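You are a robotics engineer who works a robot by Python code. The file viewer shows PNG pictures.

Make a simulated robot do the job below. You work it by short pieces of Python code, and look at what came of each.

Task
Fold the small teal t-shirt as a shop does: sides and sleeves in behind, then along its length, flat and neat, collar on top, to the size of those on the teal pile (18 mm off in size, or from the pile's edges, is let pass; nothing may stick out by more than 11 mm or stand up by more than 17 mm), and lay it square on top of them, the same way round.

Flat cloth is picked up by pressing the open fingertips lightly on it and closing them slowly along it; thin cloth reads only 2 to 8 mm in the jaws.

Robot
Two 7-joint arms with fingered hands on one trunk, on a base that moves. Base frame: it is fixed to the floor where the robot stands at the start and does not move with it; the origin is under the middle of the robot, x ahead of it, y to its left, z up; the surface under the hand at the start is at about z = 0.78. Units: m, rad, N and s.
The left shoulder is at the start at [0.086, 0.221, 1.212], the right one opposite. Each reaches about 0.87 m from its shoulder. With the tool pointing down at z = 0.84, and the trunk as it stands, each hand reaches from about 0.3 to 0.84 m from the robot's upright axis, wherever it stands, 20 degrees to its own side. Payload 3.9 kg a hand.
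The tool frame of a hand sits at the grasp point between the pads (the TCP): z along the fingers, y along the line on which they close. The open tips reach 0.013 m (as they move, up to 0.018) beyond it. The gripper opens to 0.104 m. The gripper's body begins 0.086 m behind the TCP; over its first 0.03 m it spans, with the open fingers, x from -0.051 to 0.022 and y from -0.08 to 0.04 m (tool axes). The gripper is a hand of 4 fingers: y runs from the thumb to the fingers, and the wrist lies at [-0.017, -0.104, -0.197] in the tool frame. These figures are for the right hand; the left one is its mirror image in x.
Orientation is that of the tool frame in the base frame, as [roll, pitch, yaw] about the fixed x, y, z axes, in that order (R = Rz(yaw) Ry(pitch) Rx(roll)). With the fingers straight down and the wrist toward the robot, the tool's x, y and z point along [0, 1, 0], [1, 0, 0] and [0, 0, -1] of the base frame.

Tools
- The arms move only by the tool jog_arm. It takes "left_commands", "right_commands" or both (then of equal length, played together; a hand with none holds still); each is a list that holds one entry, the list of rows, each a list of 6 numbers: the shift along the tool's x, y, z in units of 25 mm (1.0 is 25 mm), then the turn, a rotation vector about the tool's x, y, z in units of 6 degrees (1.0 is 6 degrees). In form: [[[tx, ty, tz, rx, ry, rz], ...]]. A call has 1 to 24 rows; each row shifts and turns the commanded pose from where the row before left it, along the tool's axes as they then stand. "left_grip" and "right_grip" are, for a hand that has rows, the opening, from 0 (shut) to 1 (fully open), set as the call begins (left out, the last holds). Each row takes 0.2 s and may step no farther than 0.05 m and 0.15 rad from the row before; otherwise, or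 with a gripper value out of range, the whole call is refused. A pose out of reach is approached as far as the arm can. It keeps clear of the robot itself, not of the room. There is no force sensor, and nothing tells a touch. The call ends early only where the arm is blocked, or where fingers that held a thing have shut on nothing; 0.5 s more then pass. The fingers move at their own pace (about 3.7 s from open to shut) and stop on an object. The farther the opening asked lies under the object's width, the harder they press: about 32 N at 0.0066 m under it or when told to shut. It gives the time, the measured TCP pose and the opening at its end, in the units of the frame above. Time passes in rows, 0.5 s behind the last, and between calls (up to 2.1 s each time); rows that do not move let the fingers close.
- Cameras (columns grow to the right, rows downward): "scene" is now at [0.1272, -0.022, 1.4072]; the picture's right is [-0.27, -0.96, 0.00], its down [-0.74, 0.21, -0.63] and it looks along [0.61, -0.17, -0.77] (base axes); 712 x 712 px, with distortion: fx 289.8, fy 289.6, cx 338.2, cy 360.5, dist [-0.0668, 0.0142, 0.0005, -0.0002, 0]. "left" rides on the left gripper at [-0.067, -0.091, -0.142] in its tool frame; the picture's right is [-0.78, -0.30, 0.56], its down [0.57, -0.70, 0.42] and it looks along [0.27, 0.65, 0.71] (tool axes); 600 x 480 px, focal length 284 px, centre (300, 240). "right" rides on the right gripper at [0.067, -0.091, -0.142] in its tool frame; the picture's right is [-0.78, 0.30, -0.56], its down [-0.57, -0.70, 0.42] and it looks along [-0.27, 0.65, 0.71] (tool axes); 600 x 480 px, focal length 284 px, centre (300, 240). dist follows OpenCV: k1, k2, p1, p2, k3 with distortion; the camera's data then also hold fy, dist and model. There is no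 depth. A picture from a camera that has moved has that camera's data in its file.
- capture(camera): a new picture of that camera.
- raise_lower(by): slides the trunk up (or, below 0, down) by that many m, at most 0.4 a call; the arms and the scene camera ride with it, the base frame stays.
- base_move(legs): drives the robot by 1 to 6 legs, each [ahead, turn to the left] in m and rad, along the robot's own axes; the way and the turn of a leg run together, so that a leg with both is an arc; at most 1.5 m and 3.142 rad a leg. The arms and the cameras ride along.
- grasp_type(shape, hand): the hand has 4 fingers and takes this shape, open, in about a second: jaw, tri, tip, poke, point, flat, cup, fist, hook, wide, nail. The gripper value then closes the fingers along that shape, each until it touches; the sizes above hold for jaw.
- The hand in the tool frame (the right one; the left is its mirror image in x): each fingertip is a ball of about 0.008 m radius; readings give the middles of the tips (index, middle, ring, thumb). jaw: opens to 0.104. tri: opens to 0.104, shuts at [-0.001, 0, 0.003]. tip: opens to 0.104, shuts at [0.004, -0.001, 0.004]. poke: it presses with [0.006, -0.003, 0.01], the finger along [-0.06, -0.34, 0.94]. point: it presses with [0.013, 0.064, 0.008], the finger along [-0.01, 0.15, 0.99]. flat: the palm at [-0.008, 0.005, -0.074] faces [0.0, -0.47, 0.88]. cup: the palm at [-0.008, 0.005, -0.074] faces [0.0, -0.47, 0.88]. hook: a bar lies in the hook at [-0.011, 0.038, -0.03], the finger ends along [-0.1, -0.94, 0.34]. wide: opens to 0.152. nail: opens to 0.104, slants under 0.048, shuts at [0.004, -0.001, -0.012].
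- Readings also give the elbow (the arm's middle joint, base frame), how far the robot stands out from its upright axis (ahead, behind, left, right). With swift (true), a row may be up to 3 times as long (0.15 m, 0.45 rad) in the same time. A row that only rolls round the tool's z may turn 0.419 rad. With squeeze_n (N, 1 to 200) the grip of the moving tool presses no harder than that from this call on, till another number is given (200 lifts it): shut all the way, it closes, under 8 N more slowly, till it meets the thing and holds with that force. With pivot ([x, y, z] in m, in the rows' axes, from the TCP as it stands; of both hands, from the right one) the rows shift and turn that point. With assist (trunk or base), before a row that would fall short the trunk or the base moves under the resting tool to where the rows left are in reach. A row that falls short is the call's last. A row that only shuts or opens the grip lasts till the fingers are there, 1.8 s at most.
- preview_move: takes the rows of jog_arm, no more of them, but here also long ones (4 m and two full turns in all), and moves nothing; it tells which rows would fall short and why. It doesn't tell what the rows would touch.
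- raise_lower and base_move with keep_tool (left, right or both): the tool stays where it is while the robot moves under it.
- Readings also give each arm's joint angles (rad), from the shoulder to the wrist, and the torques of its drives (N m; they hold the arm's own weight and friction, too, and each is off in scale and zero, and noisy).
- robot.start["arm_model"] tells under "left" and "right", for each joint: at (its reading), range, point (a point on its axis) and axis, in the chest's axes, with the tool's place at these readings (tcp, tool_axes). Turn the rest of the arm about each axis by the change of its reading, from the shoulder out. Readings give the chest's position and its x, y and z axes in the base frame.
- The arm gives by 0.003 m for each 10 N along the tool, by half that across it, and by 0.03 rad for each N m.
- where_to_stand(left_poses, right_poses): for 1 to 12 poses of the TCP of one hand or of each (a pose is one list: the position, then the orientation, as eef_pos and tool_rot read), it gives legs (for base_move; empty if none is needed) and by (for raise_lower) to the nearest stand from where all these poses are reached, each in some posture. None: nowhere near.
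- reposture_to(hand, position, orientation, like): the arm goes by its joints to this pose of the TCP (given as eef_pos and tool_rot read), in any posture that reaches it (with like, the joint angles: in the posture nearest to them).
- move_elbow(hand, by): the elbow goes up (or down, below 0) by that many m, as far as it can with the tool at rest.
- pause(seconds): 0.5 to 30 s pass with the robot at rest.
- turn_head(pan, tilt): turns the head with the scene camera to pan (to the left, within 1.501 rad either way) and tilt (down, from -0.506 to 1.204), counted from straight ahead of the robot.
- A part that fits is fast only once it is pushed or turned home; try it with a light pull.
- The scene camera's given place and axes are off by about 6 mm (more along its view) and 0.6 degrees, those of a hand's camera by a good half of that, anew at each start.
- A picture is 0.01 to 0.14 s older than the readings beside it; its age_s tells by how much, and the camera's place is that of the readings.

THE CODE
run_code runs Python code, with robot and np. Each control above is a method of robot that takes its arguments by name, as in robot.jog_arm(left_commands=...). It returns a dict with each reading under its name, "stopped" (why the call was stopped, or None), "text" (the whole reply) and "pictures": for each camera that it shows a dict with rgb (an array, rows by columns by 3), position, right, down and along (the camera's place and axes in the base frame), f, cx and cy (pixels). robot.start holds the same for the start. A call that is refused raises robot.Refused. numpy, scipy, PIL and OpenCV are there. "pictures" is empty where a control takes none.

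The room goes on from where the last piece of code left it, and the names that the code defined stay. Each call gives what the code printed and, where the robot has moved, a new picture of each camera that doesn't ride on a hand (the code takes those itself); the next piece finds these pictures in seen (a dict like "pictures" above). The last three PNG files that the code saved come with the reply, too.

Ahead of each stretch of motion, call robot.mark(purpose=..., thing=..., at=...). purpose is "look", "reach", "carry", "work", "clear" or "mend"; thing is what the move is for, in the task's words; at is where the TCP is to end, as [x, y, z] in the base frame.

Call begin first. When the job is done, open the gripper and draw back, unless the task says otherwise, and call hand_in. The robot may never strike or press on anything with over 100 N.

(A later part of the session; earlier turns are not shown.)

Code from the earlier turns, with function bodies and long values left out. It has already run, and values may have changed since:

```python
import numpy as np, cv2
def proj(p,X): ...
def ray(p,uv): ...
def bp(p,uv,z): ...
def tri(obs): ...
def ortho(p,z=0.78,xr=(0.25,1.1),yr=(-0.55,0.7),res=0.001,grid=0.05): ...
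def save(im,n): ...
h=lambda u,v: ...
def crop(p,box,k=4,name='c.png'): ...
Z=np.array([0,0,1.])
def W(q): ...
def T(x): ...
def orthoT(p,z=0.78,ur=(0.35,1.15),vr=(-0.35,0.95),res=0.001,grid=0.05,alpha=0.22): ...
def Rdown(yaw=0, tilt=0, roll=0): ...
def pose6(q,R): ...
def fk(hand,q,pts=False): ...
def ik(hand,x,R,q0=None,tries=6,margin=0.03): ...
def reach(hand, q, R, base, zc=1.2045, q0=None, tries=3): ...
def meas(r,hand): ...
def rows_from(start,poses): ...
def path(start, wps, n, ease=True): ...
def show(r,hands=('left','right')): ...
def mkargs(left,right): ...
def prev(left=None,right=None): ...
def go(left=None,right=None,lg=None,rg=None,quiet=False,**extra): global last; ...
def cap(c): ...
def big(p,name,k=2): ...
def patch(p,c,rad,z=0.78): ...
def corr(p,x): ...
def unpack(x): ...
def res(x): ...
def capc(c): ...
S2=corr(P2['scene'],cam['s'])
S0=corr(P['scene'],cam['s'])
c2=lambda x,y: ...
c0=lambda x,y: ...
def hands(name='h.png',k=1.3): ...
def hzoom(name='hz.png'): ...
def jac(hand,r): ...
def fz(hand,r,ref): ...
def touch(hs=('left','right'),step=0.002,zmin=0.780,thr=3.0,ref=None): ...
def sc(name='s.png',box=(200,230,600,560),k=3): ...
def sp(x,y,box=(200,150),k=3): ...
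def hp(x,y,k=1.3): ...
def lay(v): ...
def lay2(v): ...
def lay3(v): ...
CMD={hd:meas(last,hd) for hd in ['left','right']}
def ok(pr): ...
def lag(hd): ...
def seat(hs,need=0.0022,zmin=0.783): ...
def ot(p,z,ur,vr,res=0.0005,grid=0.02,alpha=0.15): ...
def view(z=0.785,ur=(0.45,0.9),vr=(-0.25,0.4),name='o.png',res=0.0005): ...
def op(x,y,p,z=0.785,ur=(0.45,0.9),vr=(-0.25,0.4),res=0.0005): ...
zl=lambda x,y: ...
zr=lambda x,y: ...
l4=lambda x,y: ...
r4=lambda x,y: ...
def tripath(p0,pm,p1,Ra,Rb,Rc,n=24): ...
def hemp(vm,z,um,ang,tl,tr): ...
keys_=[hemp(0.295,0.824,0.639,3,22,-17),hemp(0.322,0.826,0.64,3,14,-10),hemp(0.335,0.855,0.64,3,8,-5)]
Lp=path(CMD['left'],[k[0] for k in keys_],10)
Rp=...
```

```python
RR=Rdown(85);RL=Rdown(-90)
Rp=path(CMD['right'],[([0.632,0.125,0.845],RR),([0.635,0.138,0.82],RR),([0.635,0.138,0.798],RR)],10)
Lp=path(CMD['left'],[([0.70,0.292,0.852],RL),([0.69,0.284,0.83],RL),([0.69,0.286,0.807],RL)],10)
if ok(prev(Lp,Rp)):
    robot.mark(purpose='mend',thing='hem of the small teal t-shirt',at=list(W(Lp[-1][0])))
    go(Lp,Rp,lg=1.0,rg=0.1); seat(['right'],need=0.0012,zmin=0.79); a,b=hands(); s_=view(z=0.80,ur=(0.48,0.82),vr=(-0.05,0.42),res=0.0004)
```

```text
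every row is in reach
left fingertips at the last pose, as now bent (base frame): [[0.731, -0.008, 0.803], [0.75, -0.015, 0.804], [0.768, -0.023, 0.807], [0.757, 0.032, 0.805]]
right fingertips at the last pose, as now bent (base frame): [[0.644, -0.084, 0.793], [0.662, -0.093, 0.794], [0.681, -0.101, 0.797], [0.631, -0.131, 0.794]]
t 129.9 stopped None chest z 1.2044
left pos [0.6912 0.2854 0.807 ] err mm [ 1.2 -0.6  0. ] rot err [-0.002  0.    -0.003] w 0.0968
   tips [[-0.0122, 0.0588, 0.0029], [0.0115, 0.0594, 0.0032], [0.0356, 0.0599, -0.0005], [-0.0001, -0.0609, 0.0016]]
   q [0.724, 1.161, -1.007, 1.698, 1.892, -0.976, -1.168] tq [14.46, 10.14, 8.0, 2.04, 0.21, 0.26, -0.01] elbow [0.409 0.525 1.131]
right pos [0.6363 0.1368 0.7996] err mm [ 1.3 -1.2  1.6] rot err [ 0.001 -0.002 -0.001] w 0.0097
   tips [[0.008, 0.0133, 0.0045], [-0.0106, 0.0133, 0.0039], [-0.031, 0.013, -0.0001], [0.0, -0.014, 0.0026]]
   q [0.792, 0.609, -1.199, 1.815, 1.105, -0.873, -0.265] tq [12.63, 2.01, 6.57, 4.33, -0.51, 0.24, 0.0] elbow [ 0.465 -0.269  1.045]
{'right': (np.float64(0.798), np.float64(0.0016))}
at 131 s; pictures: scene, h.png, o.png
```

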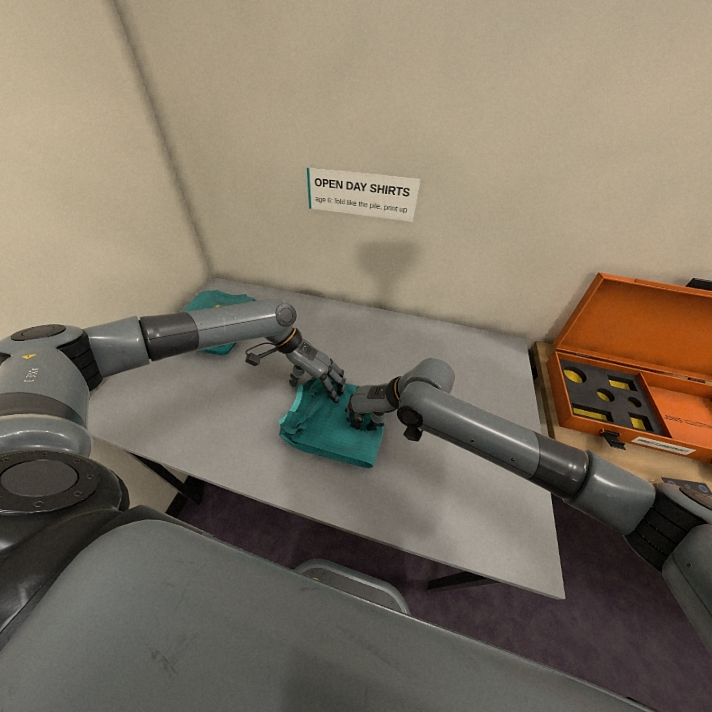

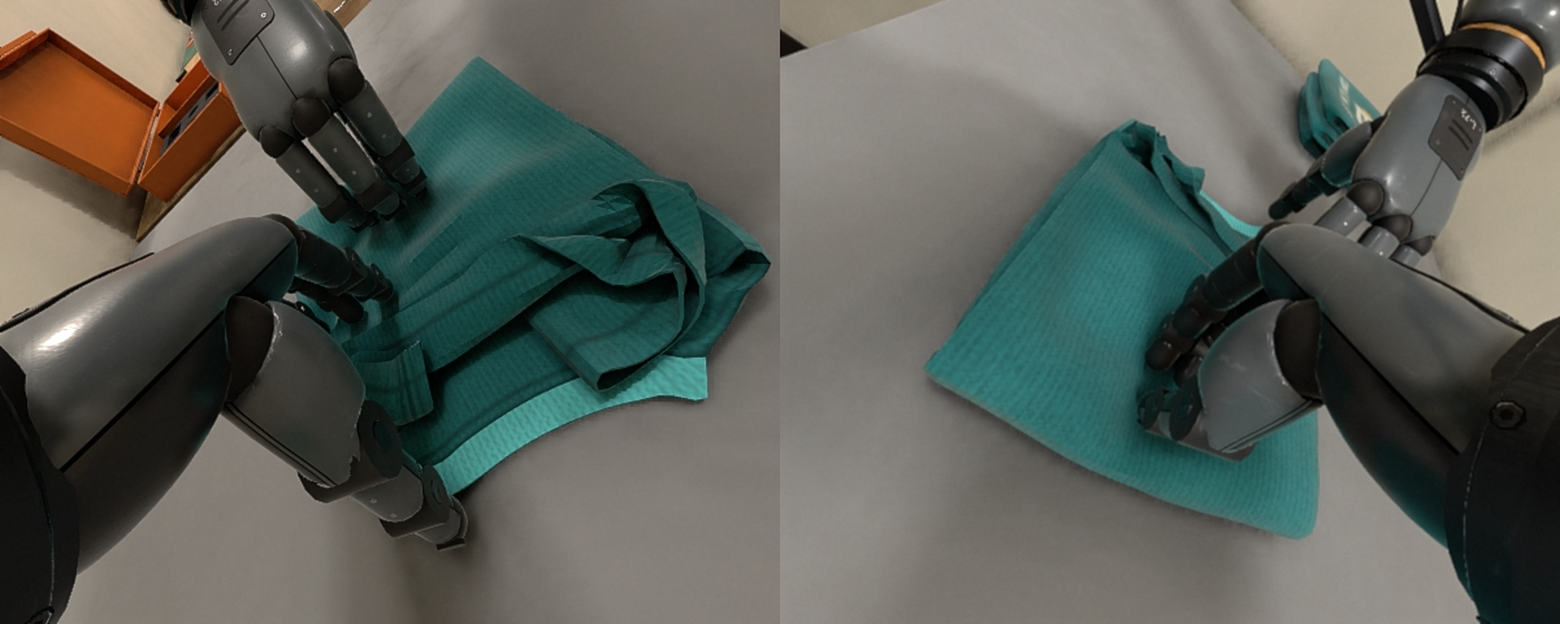

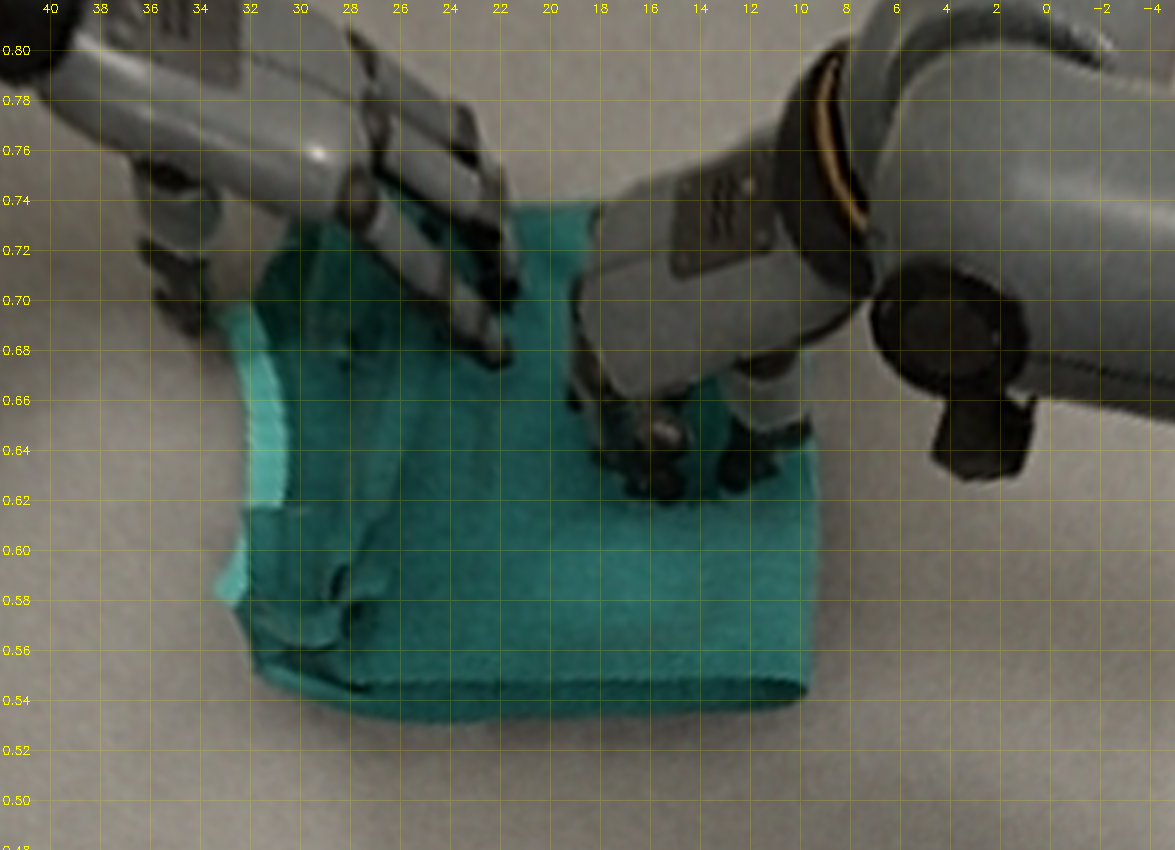

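```python
Lp=path(CMD['left'],[([0.69,0.296,0.8035],RL),([0.692,0.335,0.804],RL),([0.694,0.37,0.806],RL)],12)
if ok(prev(Lp,None)):
    robot.mark(purpose='mend',thing='hem of the small teal t-shirt',at=list(W(Lp[-1][0])))
    go(Lp,None); a,b=hands(); s_=view(z=0.80,ur=(0.48,0.82),vr=(-0.05,0.42),res=0.0004)
```

```text
every row is in reach
left fingertips at the last pose, as now bent (base frame): [[0.75, 0.036, 0.804], [0.771, 0.027, 0.803], [0.793, 0.018, 0.807], [0.805, 0.142, 0.806]]
t 135.8 stopped None chest z 1.2043
left pos [0.6956 0.3707 0.8067] err mm [1.6 0.7 0.7] rot err [-0.002  0.    -0.005] w 0.096
   tips [[-0.0122, 0.0588, 0.0029], [0.0114, 0.0575, 0.0039], [0.0356, 0.0599, -0.0005], [0.0004, -0.0607, 0.0012]]
   q [0.663, 1.216, -0.916, 1.539, 2.009, -1.103, -1.393] tq [14.83, 10.89, 7.79, 1.14, 0.26, 0.14, 0.04] elbow [0.393 0.537 1.136]
right pos [0.6365 0.1371 0.7997] err mm [ 1.5 -0.9  1.7] rot err [ 0.003 -0.003  0.001] w 0.0102
   tips [[0.008, 0.0133, 0.0045], [-0.0106, 0.0133, 0.0039], [-0.031, 0.013, -0.0001], [0.0, -0.014, 0.0026]]
   q [0.792, 0.609, -1.199, 1.815, 1.103, -0.871, -0.265] tq [12.61, 2.18, 6.49, 4.46, -0.44, 0.1, 0.09] elbow [ 0.465 -0.269  1.045]
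at 137 s; pictures: scene, h.png, o.png
```

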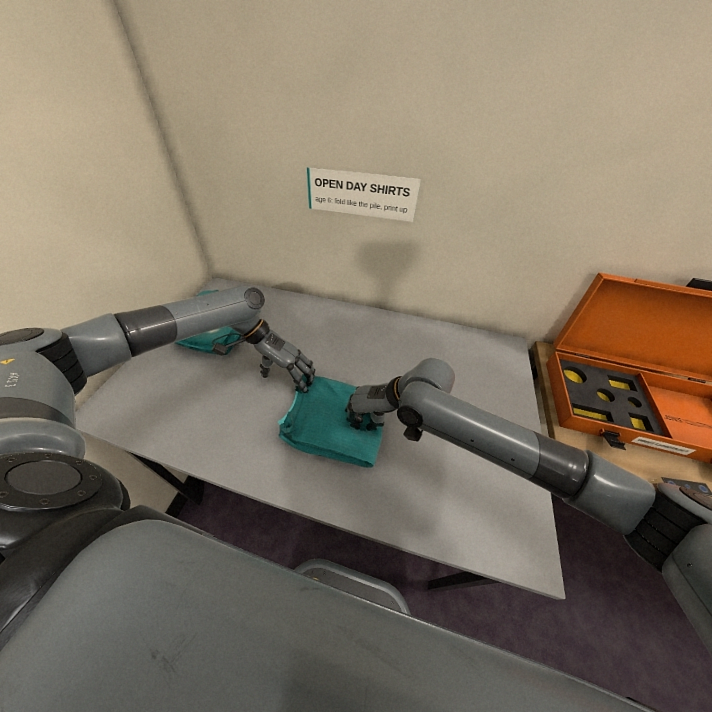

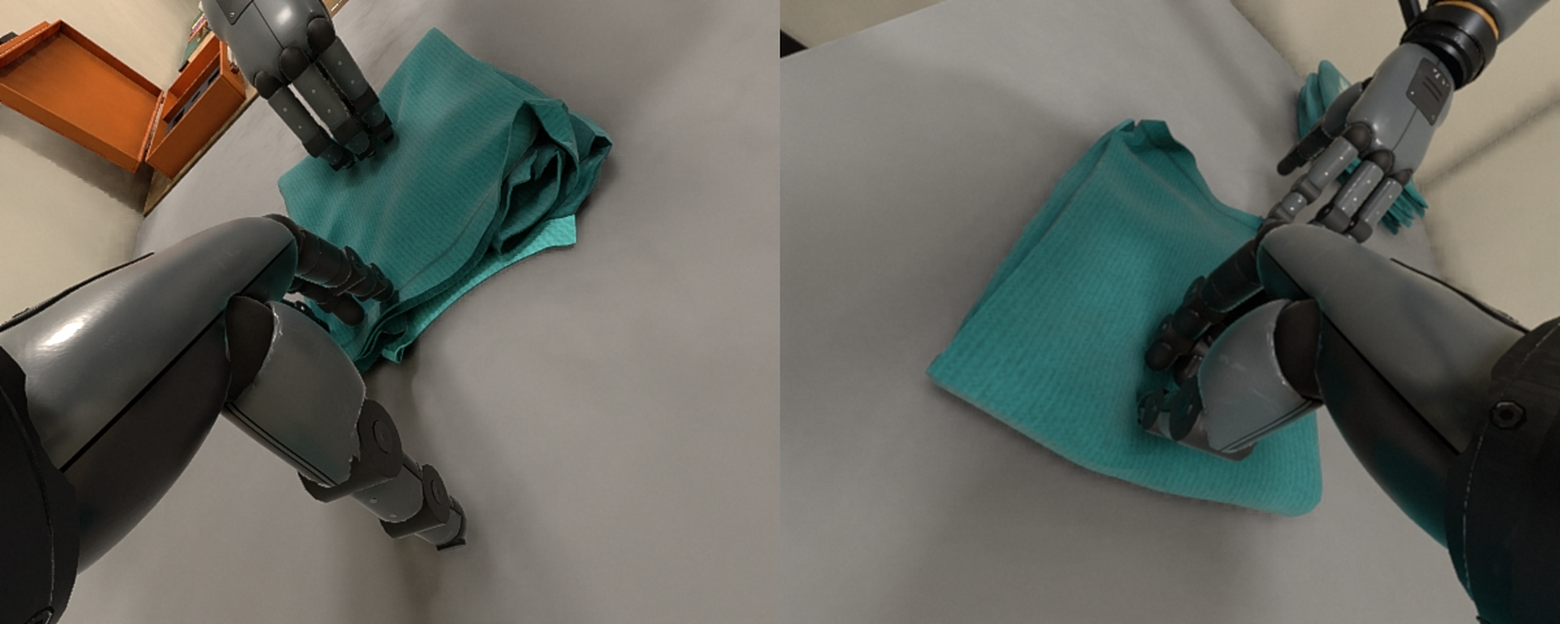

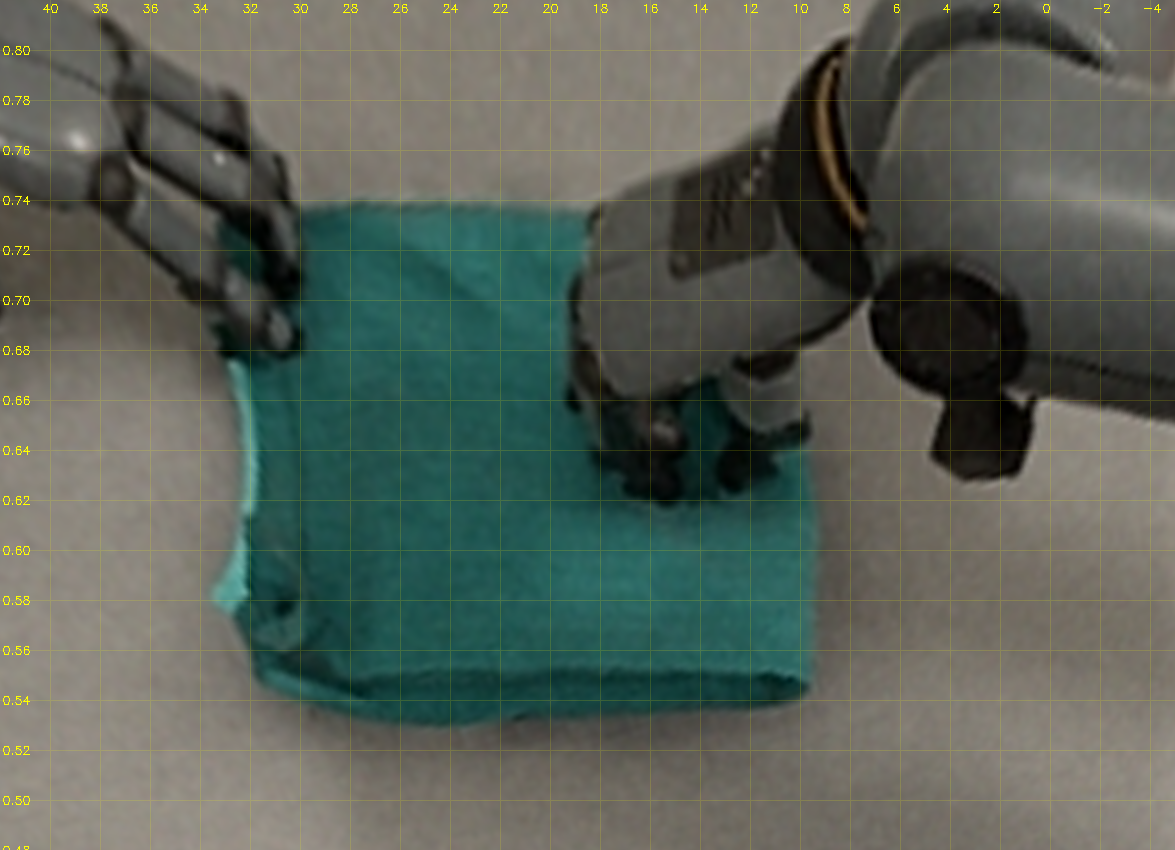

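```python
Lp=path(CMD['left'],[([0.694,0.368,0.835],RL),([0.63,0.335,0.85],RL),([0.572,0.312,0.84],RL),([0.565,0.315,0.808],RL)],12)
Lq=path(Lp[-1],[([0.564,0.33,0.806],RL),([0.562,0.372,0.806],RL)],8)
if ok(prev(Lp+Lq,None)):
    robot.mark(purpose='mend',thing='hem of the small teal t-shirt',at=list(W(Lq[-1][0])))
    go(Lp+Lq,None); a,b=hands(); s_=view(z=0.80,ur=(0.48,0.82),vr=(-0.05,0.42),res=0.0004)
```

```text
every row is in reach
left fingertips at the last pose, as now bent (base frame): [[0.628, 0.087, 0.803], [0.649, 0.078, 0.802], [0.671, 0.069, 0.807], [0.683, 0.193, 0.806]]
t 143.5 stopped None chest z 1.2051
left pos [0.5628 0.3721 0.8063] err mm [0.8 0.1 0.3] rot err [ 0.002 -0.002 -0.005] w 0.0969
   tips [[-0.0122, 0.0588, 0.0029], [0.011, 0.0596, 0.0051], [0.0356, 0.0599, -0.0005], [-0.0002, -0.0591, 0.0008]]
   q [0.408, 1.6, -0.92, 2.037, 2.1, -0.817, -1.407] tq [8.8, 11.72, 6.33, 0.67, 0.18, 0.1, -0.03] elbow [0.311 0.576 1.206]
right pos [0.6364 0.1371 0.7997] err mm [ 1.4 -0.9  1.7] rot err [ 0.003 -0.003  0.001] w 0.0097
   tips [[0.008, 0.0133, 0.0045], [-0.0106, 0.0133, 0.0039], [-0.0312, 0.0126, 0.001], [0.0, -0.014, 0.0026]]
   q [0.792, 0.607, -1.201, 1.813, 1.103, -0.869, -0.265] tq [13.09, 1.84, 6.19, 4.01, -0.46, -0.02, 0.02] elbow [ 0.466 -0.269  1.046]
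at 144 s; pictures: scene, h.png, o.png
```

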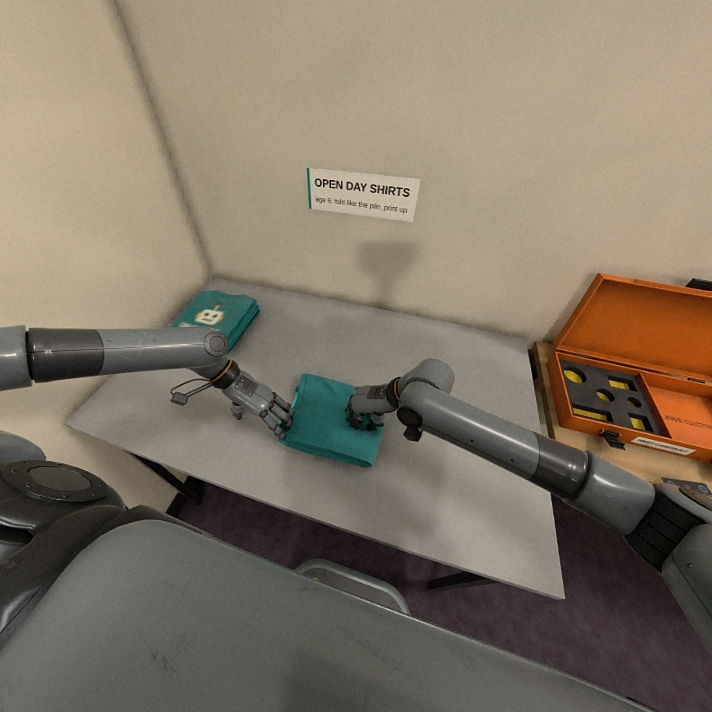

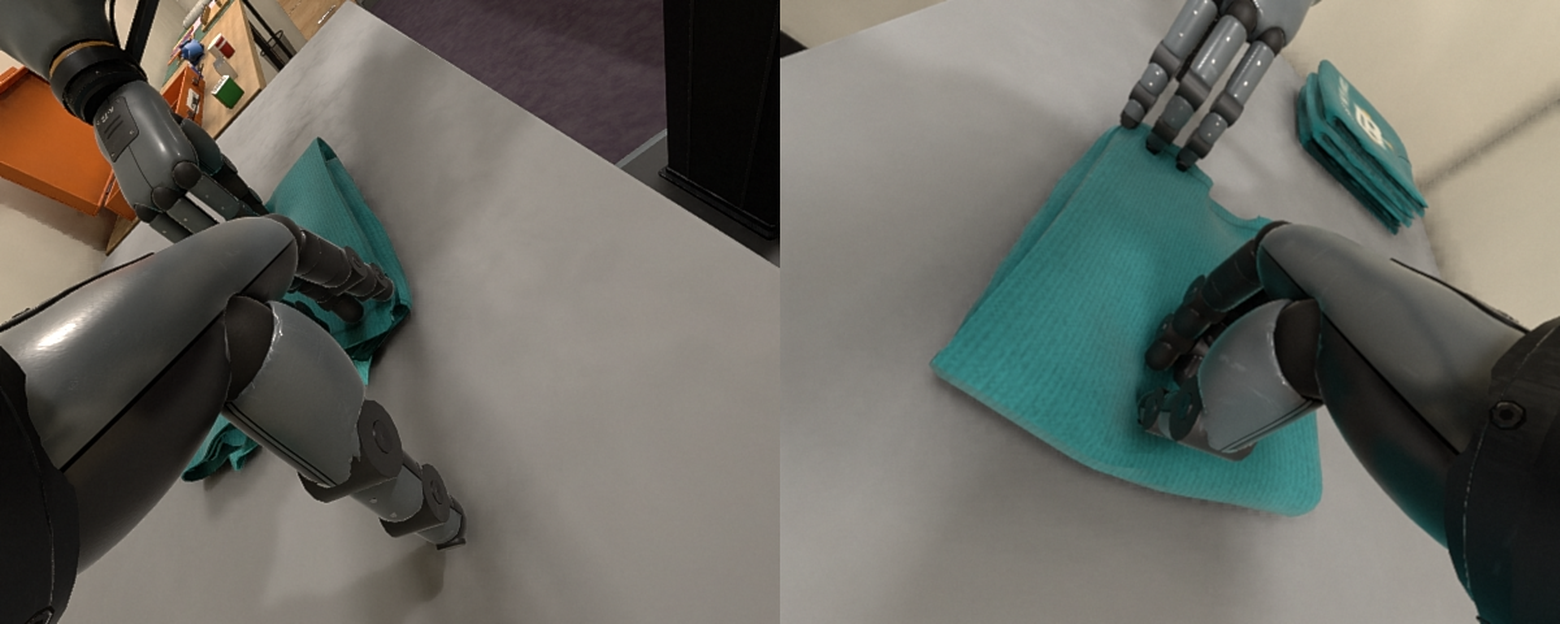

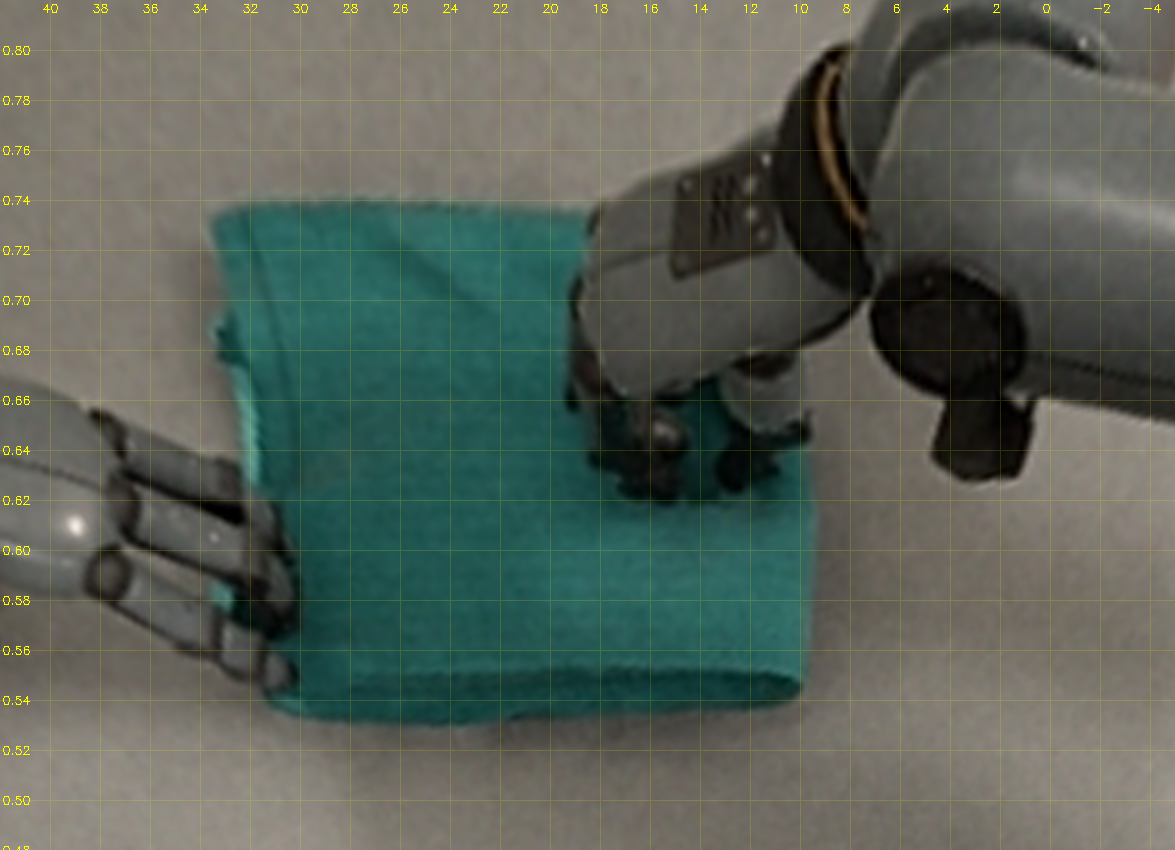

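```python
print('skirting floor line',np.round(T(bp(S0,[h(385,847),h(190,1305)],0.0)),3))
print('table corners',np.round(T(bp(s_,[[66,425],[213,277],[565,598]],0.78)),3))
for zz in [0.2,0.3,0.35]: print('column foot',zz,np.round(T(bp(a,[hp(665,172),hp(779,230)],zz)),3))
d=ray(a,[hp(665,172),hp(663,0)]); 
n=np.cross(d[0],d[1]); print('cam',T(a['position']),'rays',T(d/np.linalg.norm(d,axis=1)[:,None]))
# pile: scene + right camera
crop(b,(380,30,520,200),7,'r.png')
crop(S2,(155,278,275,363),8,'c1.png')
p_=capc('scene')
```

```text
skirting floor line [[ 0.743  0.89   0.   ]
 [-0.169  0.87   0.   ]]
table corners [[ 0.412  0.847  0.78 ]
 [ 1.092  0.862  0.78 ]
 [ 0.418 -0.281  0.78 ]]
column foot 0.2 [[ 0.083 -0.063  0.2  ]
 [ 0.073  0.167  0.2  ]]
column foot 0.3 [[0.138 0.008 0.3  ]
 [0.13  0.206 0.3  ]]
column foot 0.35 [[0.166 0.043 0.35 ]
 [0.158 0.226 0.35 ]]
cam [0.49567504 0.46241304 0.9464271 ] rays [[-0.41211863 -0.52420116 -0.74523243]
 [-0.53420285 -0.67156973 -0.51344075]]
at 146 s; pictures: r.png, c1.png
```

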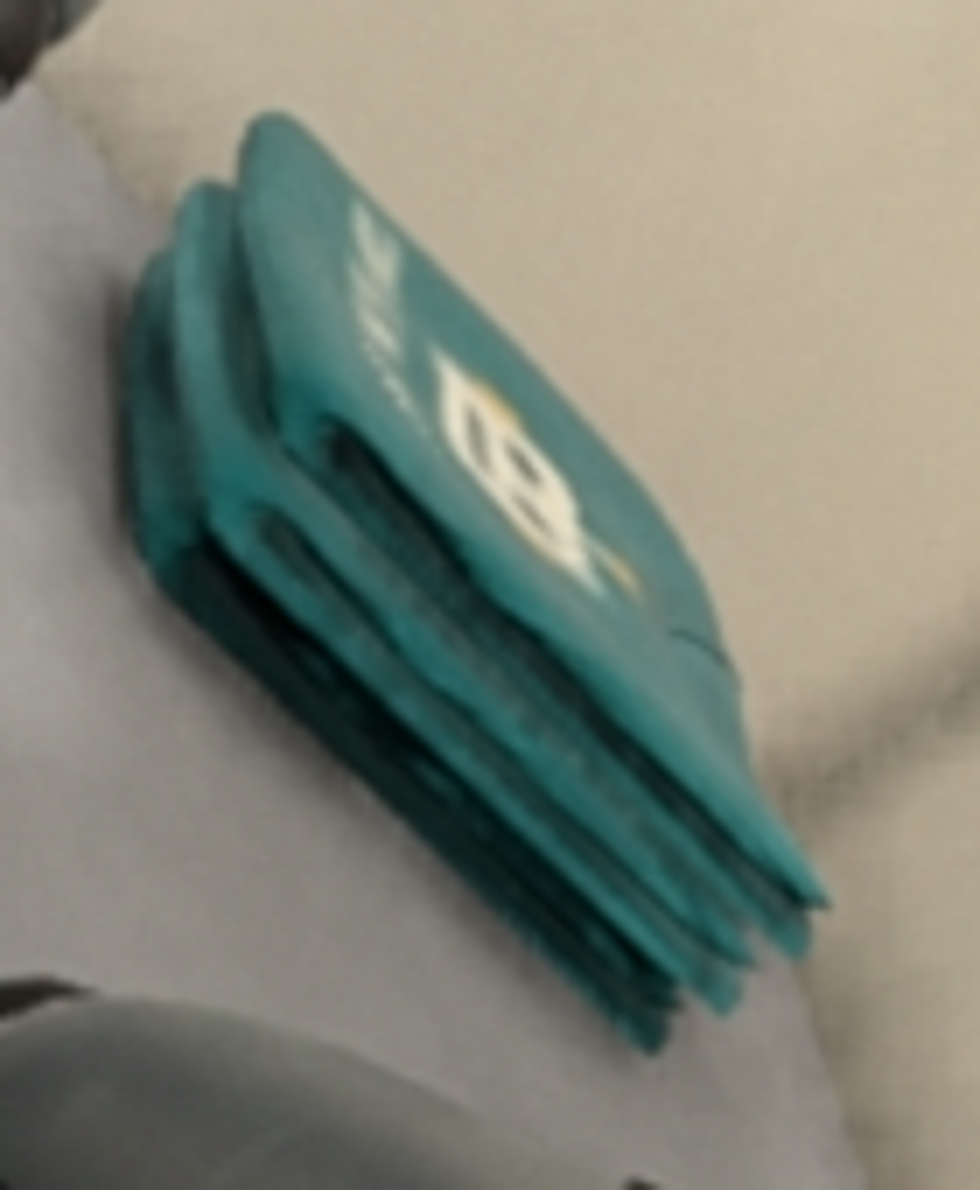

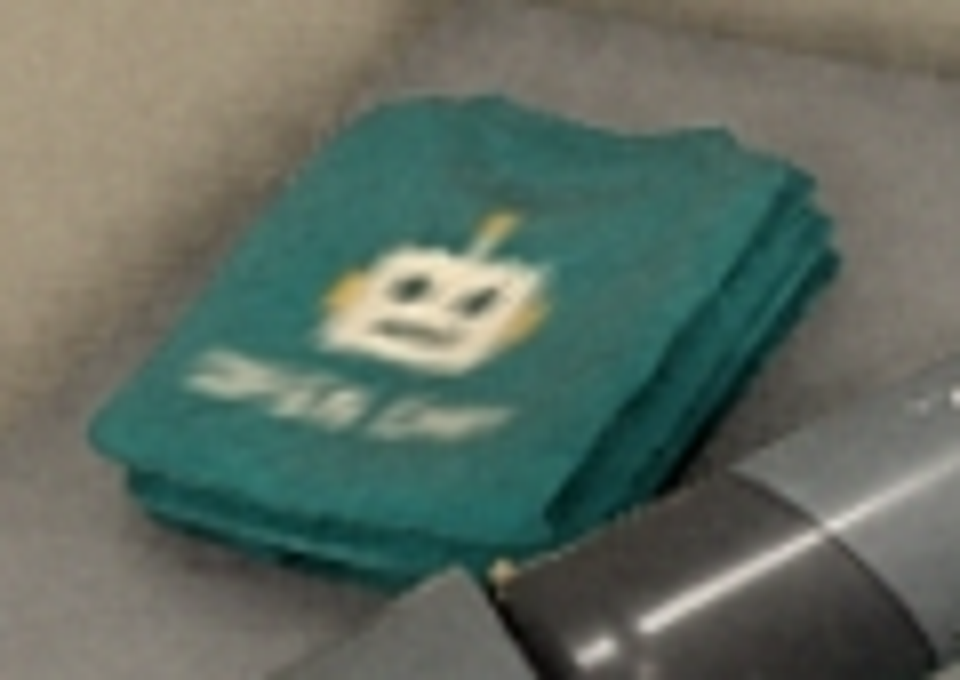

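```python
pr_=CMD['right'][0].copy(); pl=CMD['left'][0].copy()
Rp=path(CMD['right'],[(pr_+[0,-0.005,0.035],Rdown(85)),([0.66,0.03,0.875],Rdown(55)),([0.70,-0.06,0.88],Rdown(20))],14)
Lp=path(CMD['left'],[(pl+[0,0,0.035],RL),([0.60,0.31,0.865],RL),([0.635,0.225,0.85],Rdown(-90,2))],14)
if ok(prev(Lp,Rp)):
    robot.mark(purpose='reach',thing='folded teal t-shirt',at=list(W(Lp[-1][0])))
    go(Lp,Rp,rg=0.42); a,b=hands(); s_=view(z=0.80,ur=(0.48,0.82),vr=(-0.05,0.42),res=0.0004)
```

```text
every row is in reach
left fingertips at the last pose, as now bent (base frame): [[0.641, -0.077, 0.85], [0.662, -0.086, 0.849], [0.684, -0.095, 0.853], [0.696, 0.029, 0.848]]
right fingertips at the last pose, as now bent (base frame): [[0.642, -0.309, 0.875], [0.641, -0.328, 0.875], [0.641, -0.348, 0.878], [0.615, -0.316, 0.876]]
t 151.8 stopped None chest z 1.2043
left pos [0.6364 0.2248 0.8502] err mm [ 1.4 -0.2  0.2] rot err [ 0.007 -0.    -0.003] w 0.0967
   tips [[-0.0122, 0.0588, 0.0029], [0.011, 0.0596, 0.0051], [0.0356, 0.0599, -0.0005], [-0.0002, -0.0591, 0.0008]]
   q [0.695, 1.272, -0.99, 2.046, 1.787, -0.878, -0.897] tq [12.28, 8.88, 7.85, 2.45, 0.08, 0.51, -0.06] elbow [0.389 0.543 1.151]
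right pos [ 0.7014 -0.062   0.8791] err mm [ 1.4 -2.  -0.9] rot err [ 0. -0. -0.] w 0.0427
   tips [[0.0088, 0.0303, 0.0042], [-0.0107, 0.0303, 0.0037], [-0.0319, 0.0294, 0.001], [-0.0006, -0.0313, 0.0025]]
   q [0.459, 0.981, -0.845, 2.155, 0.52, -1.117, 0.817] tq [12.93, 3.64, 7.74, 5.44, -1.14, 0.59, 0.05] elbow [ 0.374 -0.372  1.059]
at 153 s; pictures: scene, h.png, o.png
```

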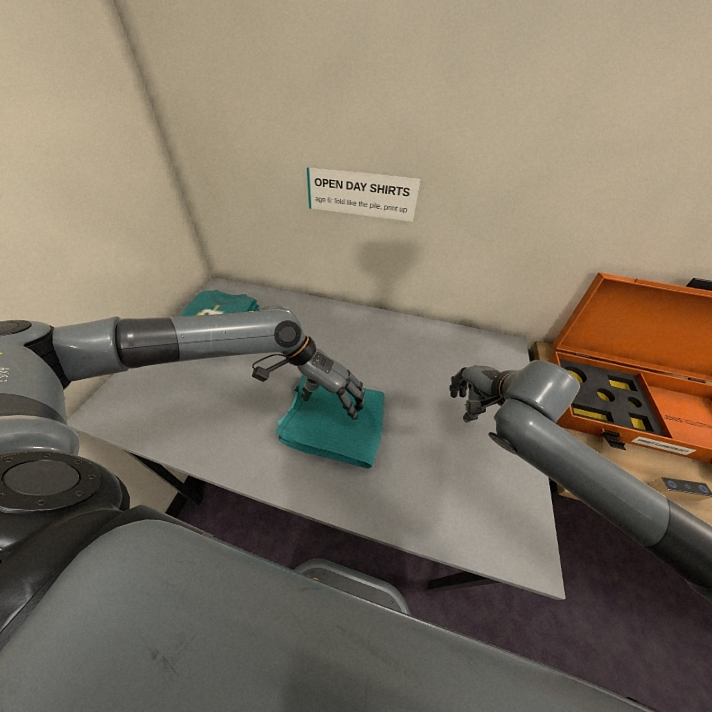

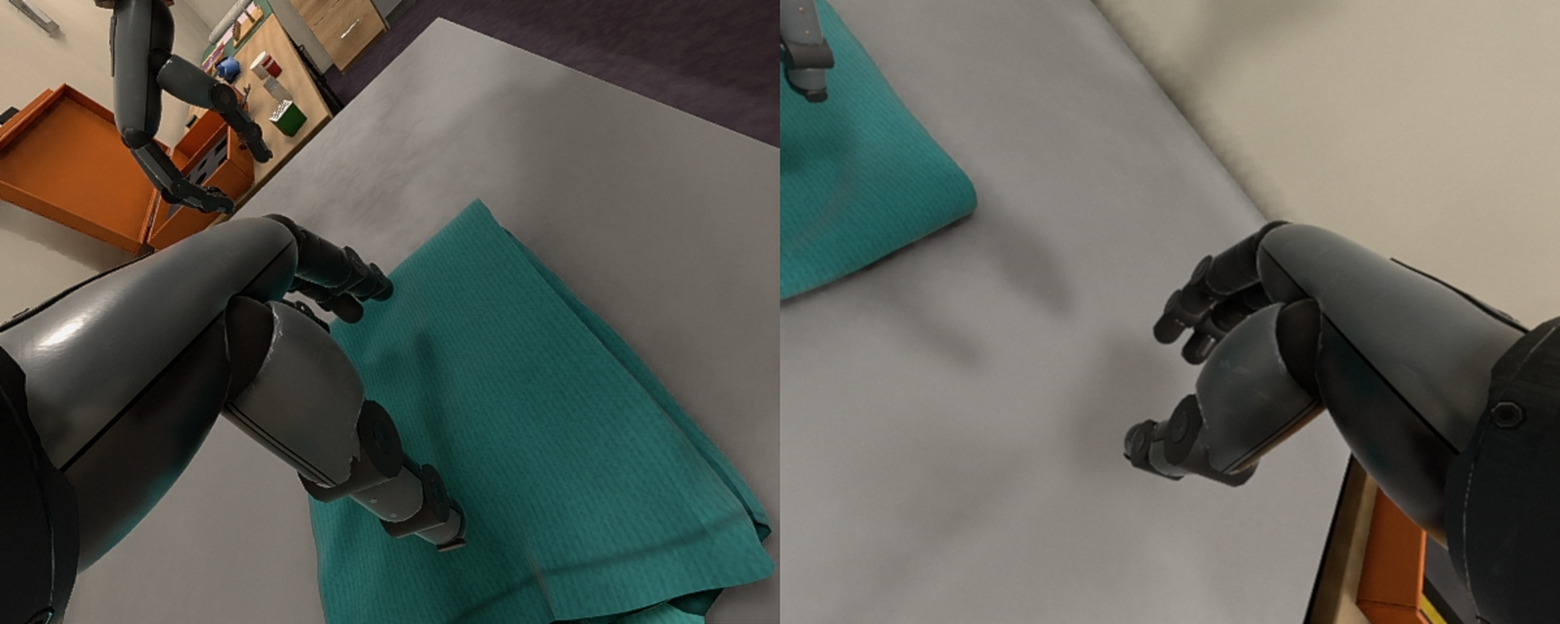

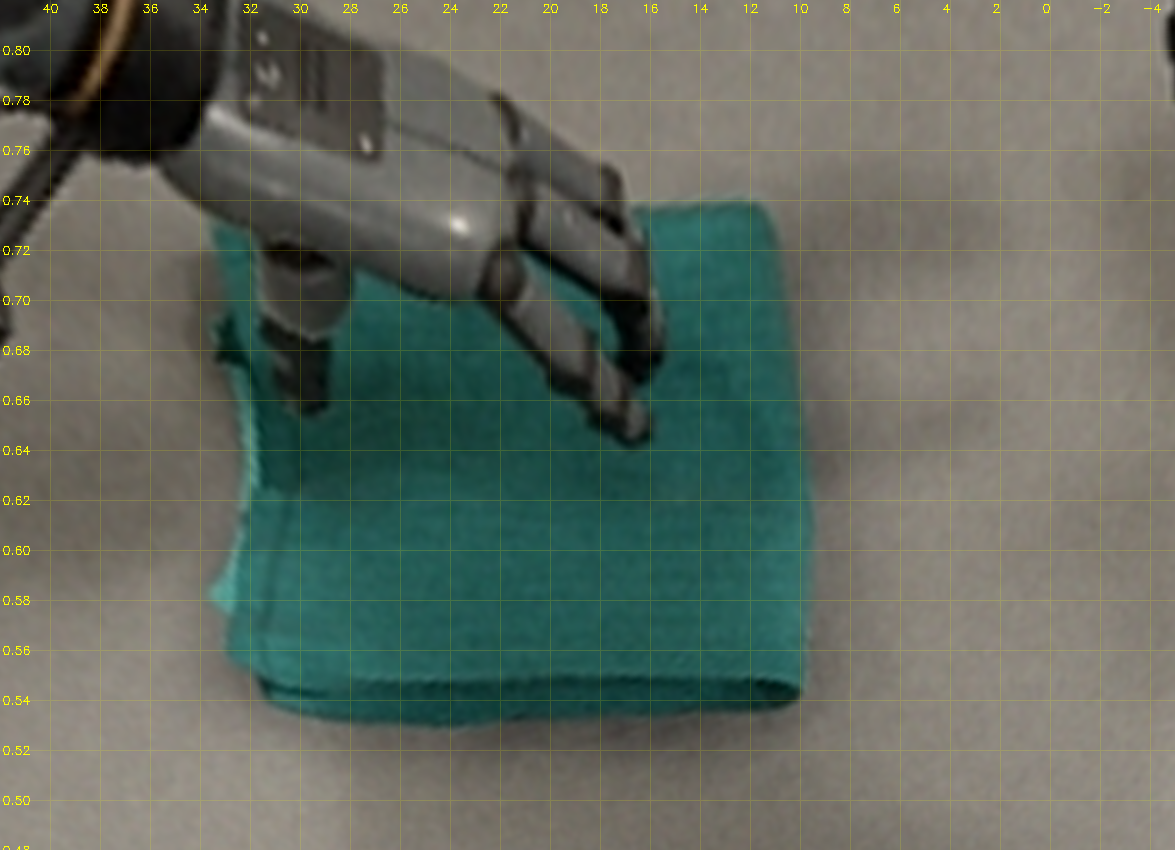

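```python
c0=np.array([0.630,0.220,0])
robot.mark(purpose='work',thing='folded teal t-shirt',at=list(W([0.65,0.18,0.797])))
go(path(CMD['left'],[(c0+Z*0.82,Rdown(-90,1.2)),(c0+Z*0.7975,Rdown(-90,1.2))],6),None)
seat(['left'],need=0.0015,zmin=0.79)
z0=CMD['left'][0][2]
Lp=path(CMD['left'],[([0.65,0.18,z0],Rdown(-1,1.2))],22)
if ok(prev(Lp,None)):
    go(Lp,None); a,b=hands(); s_=view(z=0.80,ur=(0.48,0.86),vr=(-0.05,0.42),res=0.0004)
```

```text
t 154.5 stopped None chest z 1.2043
left pos [0.631  0.2198 0.7988] err mm [ 1.  -0.2  1.3] rot err [ 0.001 -0.005 -0.005] w 0.0967
   tips [[-0.0122, 0.0588, 0.0029], [0.011, 0.0596, 0.0051], [0.0356, 0.0599, -0.0005], [-0.0002, -0.0591, 0.0008]]
   q [0.644, 1.185, -1.052, 1.976, 1.689, -0.822, -0.923] tq [11.23, 7.59, 6.89, 2.06, 0.0, 0.43, -0.07] elbow [0.392 0.534 1.123]
right pos [ 0.701  -0.0617  0.8793] err mm [ 1.  -1.7 -0.7] rot err [-0.002 -0.001  0.004] w 0.0427
   tips [[0.0088, 0.0303, 0.0042], [-0.0107, 0.0303, 0.0037], [-0.0319, 0.0294, 0.001], [-0.0006, -0.0313, 0.0025]]
   q [0.461, 0.981, -0.846, 2.155, 0.518, -1.117, 0.815] tq [12.31, 3.74, 8.1, 5.34, -1.06, 0.72, 0.12] elbow [ 0.374 -0.372  1.059]
{'left': (np.float64(0.7955), np.float64(0.0024))}
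every row is in reach
left fingertips at the last pose, as now bent (base frame): [[0.721, -0.108, 0.795], [0.731, -0.087, 0.794], [0.74, -0.065, 0.798], [0.616, -0.05, 0.794]]
t 160.2 stopped None chest z 1.2044
left pos [0.6513 0.1789 0.7988] err mm [ 1.3 -1.1  3.3] rot err [ 0.002 -0.014 -0.004] w 0.0898
   tips [[-0.0114, 0.0484, 0.006], [0.0116, 0.0606, 0.0032], [0.0356, 0.0599, -0.0005], [-0.0005, -0.055, 0.0013]]
   q [0.166, 0.705, -0.894, 2.086, -0.047, -1.253, 1.115] tq [6.62, 4.39, 3.82, 5.35, -0.45, -0.03, -0.05] elbow [0.312 0.459 0.976]
right pos [ 0.7009 -0.0619  0.8792] err mm [ 0.9 -1.9 -0.8] rot err [-0.002 -0.001  0.004] w 0.0427
   tips [[0.0088, 0.0303, 0.0042], [-0.0107, 0.0303, 0.0037], [-0.0319, 0.0294, 0.001], [-0.0006, -0.0313, 0.0025]]
   q [0.461, 0.981, -0.846, 2.155, 0.518, -1.117, 0.815] tq [12.46, 4.01, 8.11, 5.68, -1.05, 0.73, 0.03] elbow [ 0.374 -0.372  1.059]
at 161 s; pictures: scene, h.png, o.png
```

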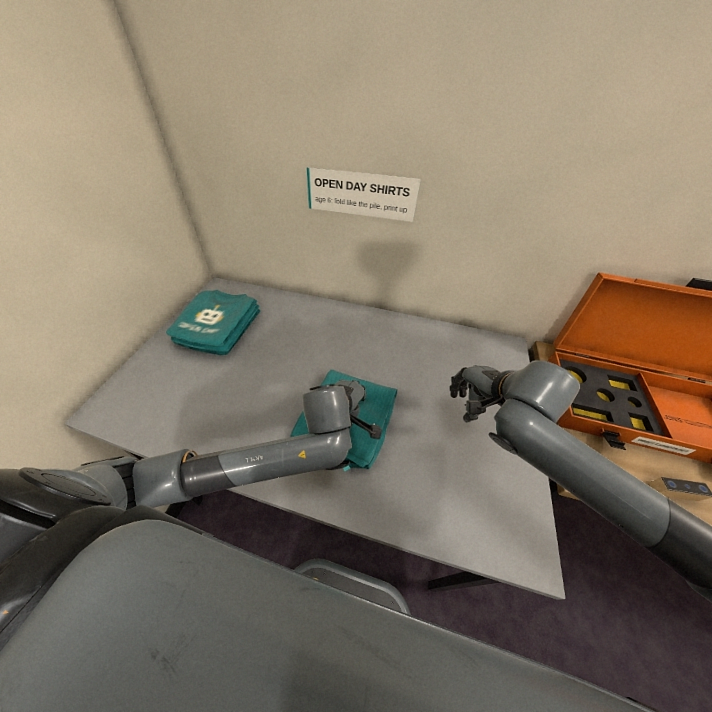

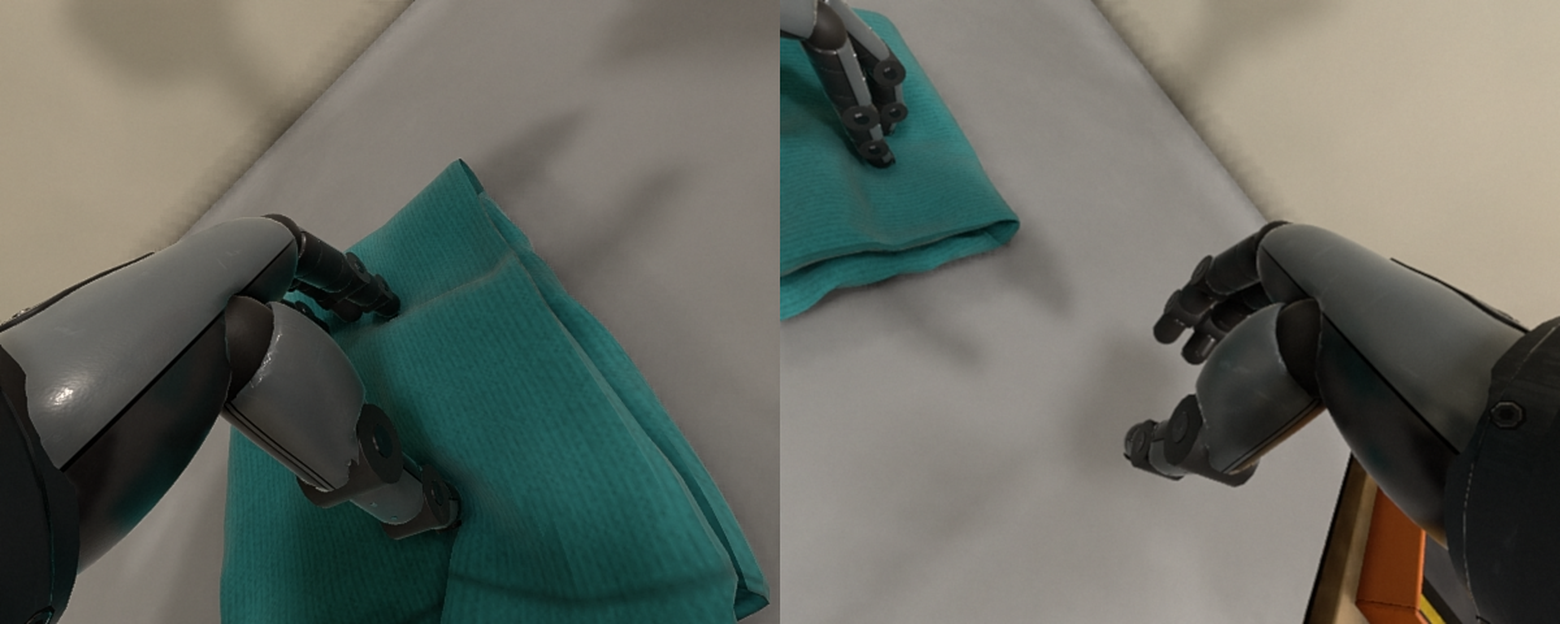

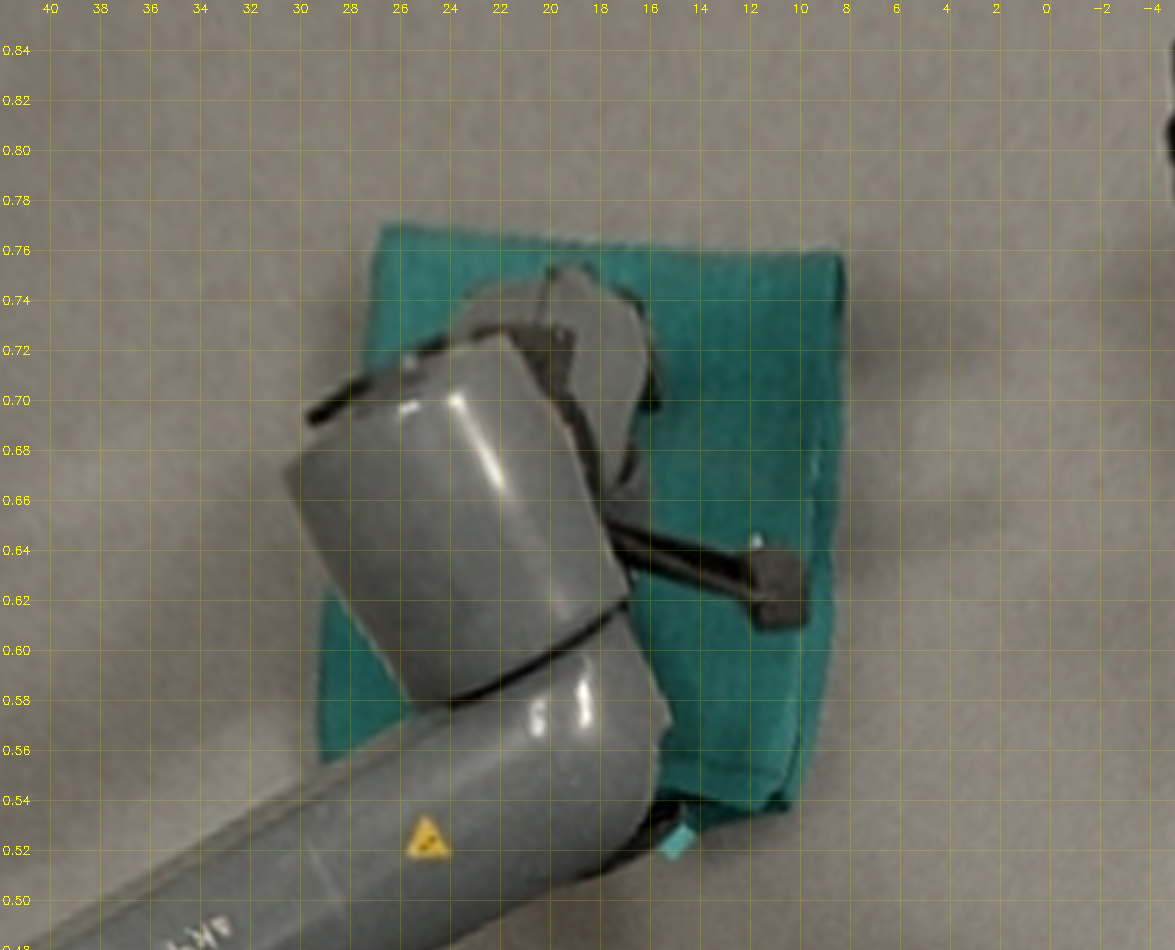

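```python
pl=CMD['left'][0].copy()
RL=Rdown(-18,-7);RR=Rdown(10,-7)
robot.mark(purpose='reach',thing='folded teal t-shirt',at=list(W([0.751,0.25,0.84])))
go([(pl+Z*0.012,CMD['left'][1]),(pl+Z*0.035,CMD['left'][1])],None,quiet=True)
Lp=path(CMD['left'],[([0.70,0.225,0.855],Rdown(-10,-3)),([0.749,0.25,0.84],RL)],12)
Rp=path(CMD['right'],[([0.725,0.04,0.865],Rdown(14,-4)),([0.740,0.102,0.84],RR)],12)
if ok(prev(Lp,Rp)):
    go(Lp,Rp,lg=0.37,rg=0.37); a,b=hands(); s_=view(z=0.80,ur=(0.48,0.86),vr=(-0.05,0.42),res=0.0004)
    save(np.hstack([ot(a,0.795,(0.62,0.84),(0.05,0.31),0.00035),ot(b,0.795,(0.62,0.84),(0.05,0.31),0.00035)]),'o2.png')
```

```text
every row is in reach
left fingertips at the last pose, as now bent (base frame): [[0.826, -0.092, 0.831], [0.842, -0.075, 0.83], [0.857, -0.057, 0.834], [0.743, -0.007, 0.848]]
right fingertips at the last pose, as now bent (base frame): [[0.756, -0.178, 0.831], [0.752, -0.197, 0.832], [0.748, -0.218, 0.835], [0.695, -0.174, 0.84]]
t 165.0 stopped None chest z 1.2045
left pos [0.7504 0.2499 0.8412] err mm [ 1.4 -0.1  1.2] rot err [ 0.004 -0.001 -0.002] w 0.0388
   tips [[-0.0095, 0.0263, 0.004], [0.0112, 0.0276, 0.0043], [0.0325, 0.0262, -0.0002], [-0.0003, -0.0275, 0.0032]]
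   q [0.449, 0.841, -0.698, 1.876, 0.66, -1.169, 0.555] tq [13.24, 7.34, 7.67, 5.1, -0.78, 0.67, 0.01] elbow [0.387 0.482 1.033]
right pos [0.7417 0.1007 0.8393] err mm [ 1.7 -1.3 -0.7] rot err [-0.005 -0.002 -0.001] w 0.0395
   tips [[0.0093, 0.0269, 0.0039], [-0.0114, 0.0282, 0.0035], [-0.0325, 0.0278, 0.0012], [0.0004, -0.0281, 0.0033]]
   q [0.766, 0.403, -1.061, 1.644, 0.403, -1.358, 1.058] tq [15.72, 0.66, 7.4, 6.59, -1.22, 0.54, 0.17] elbow [ 0.468 -0.216  1.021]
at 165 s; pictures: scene, h.png, o.png, o2.png
```

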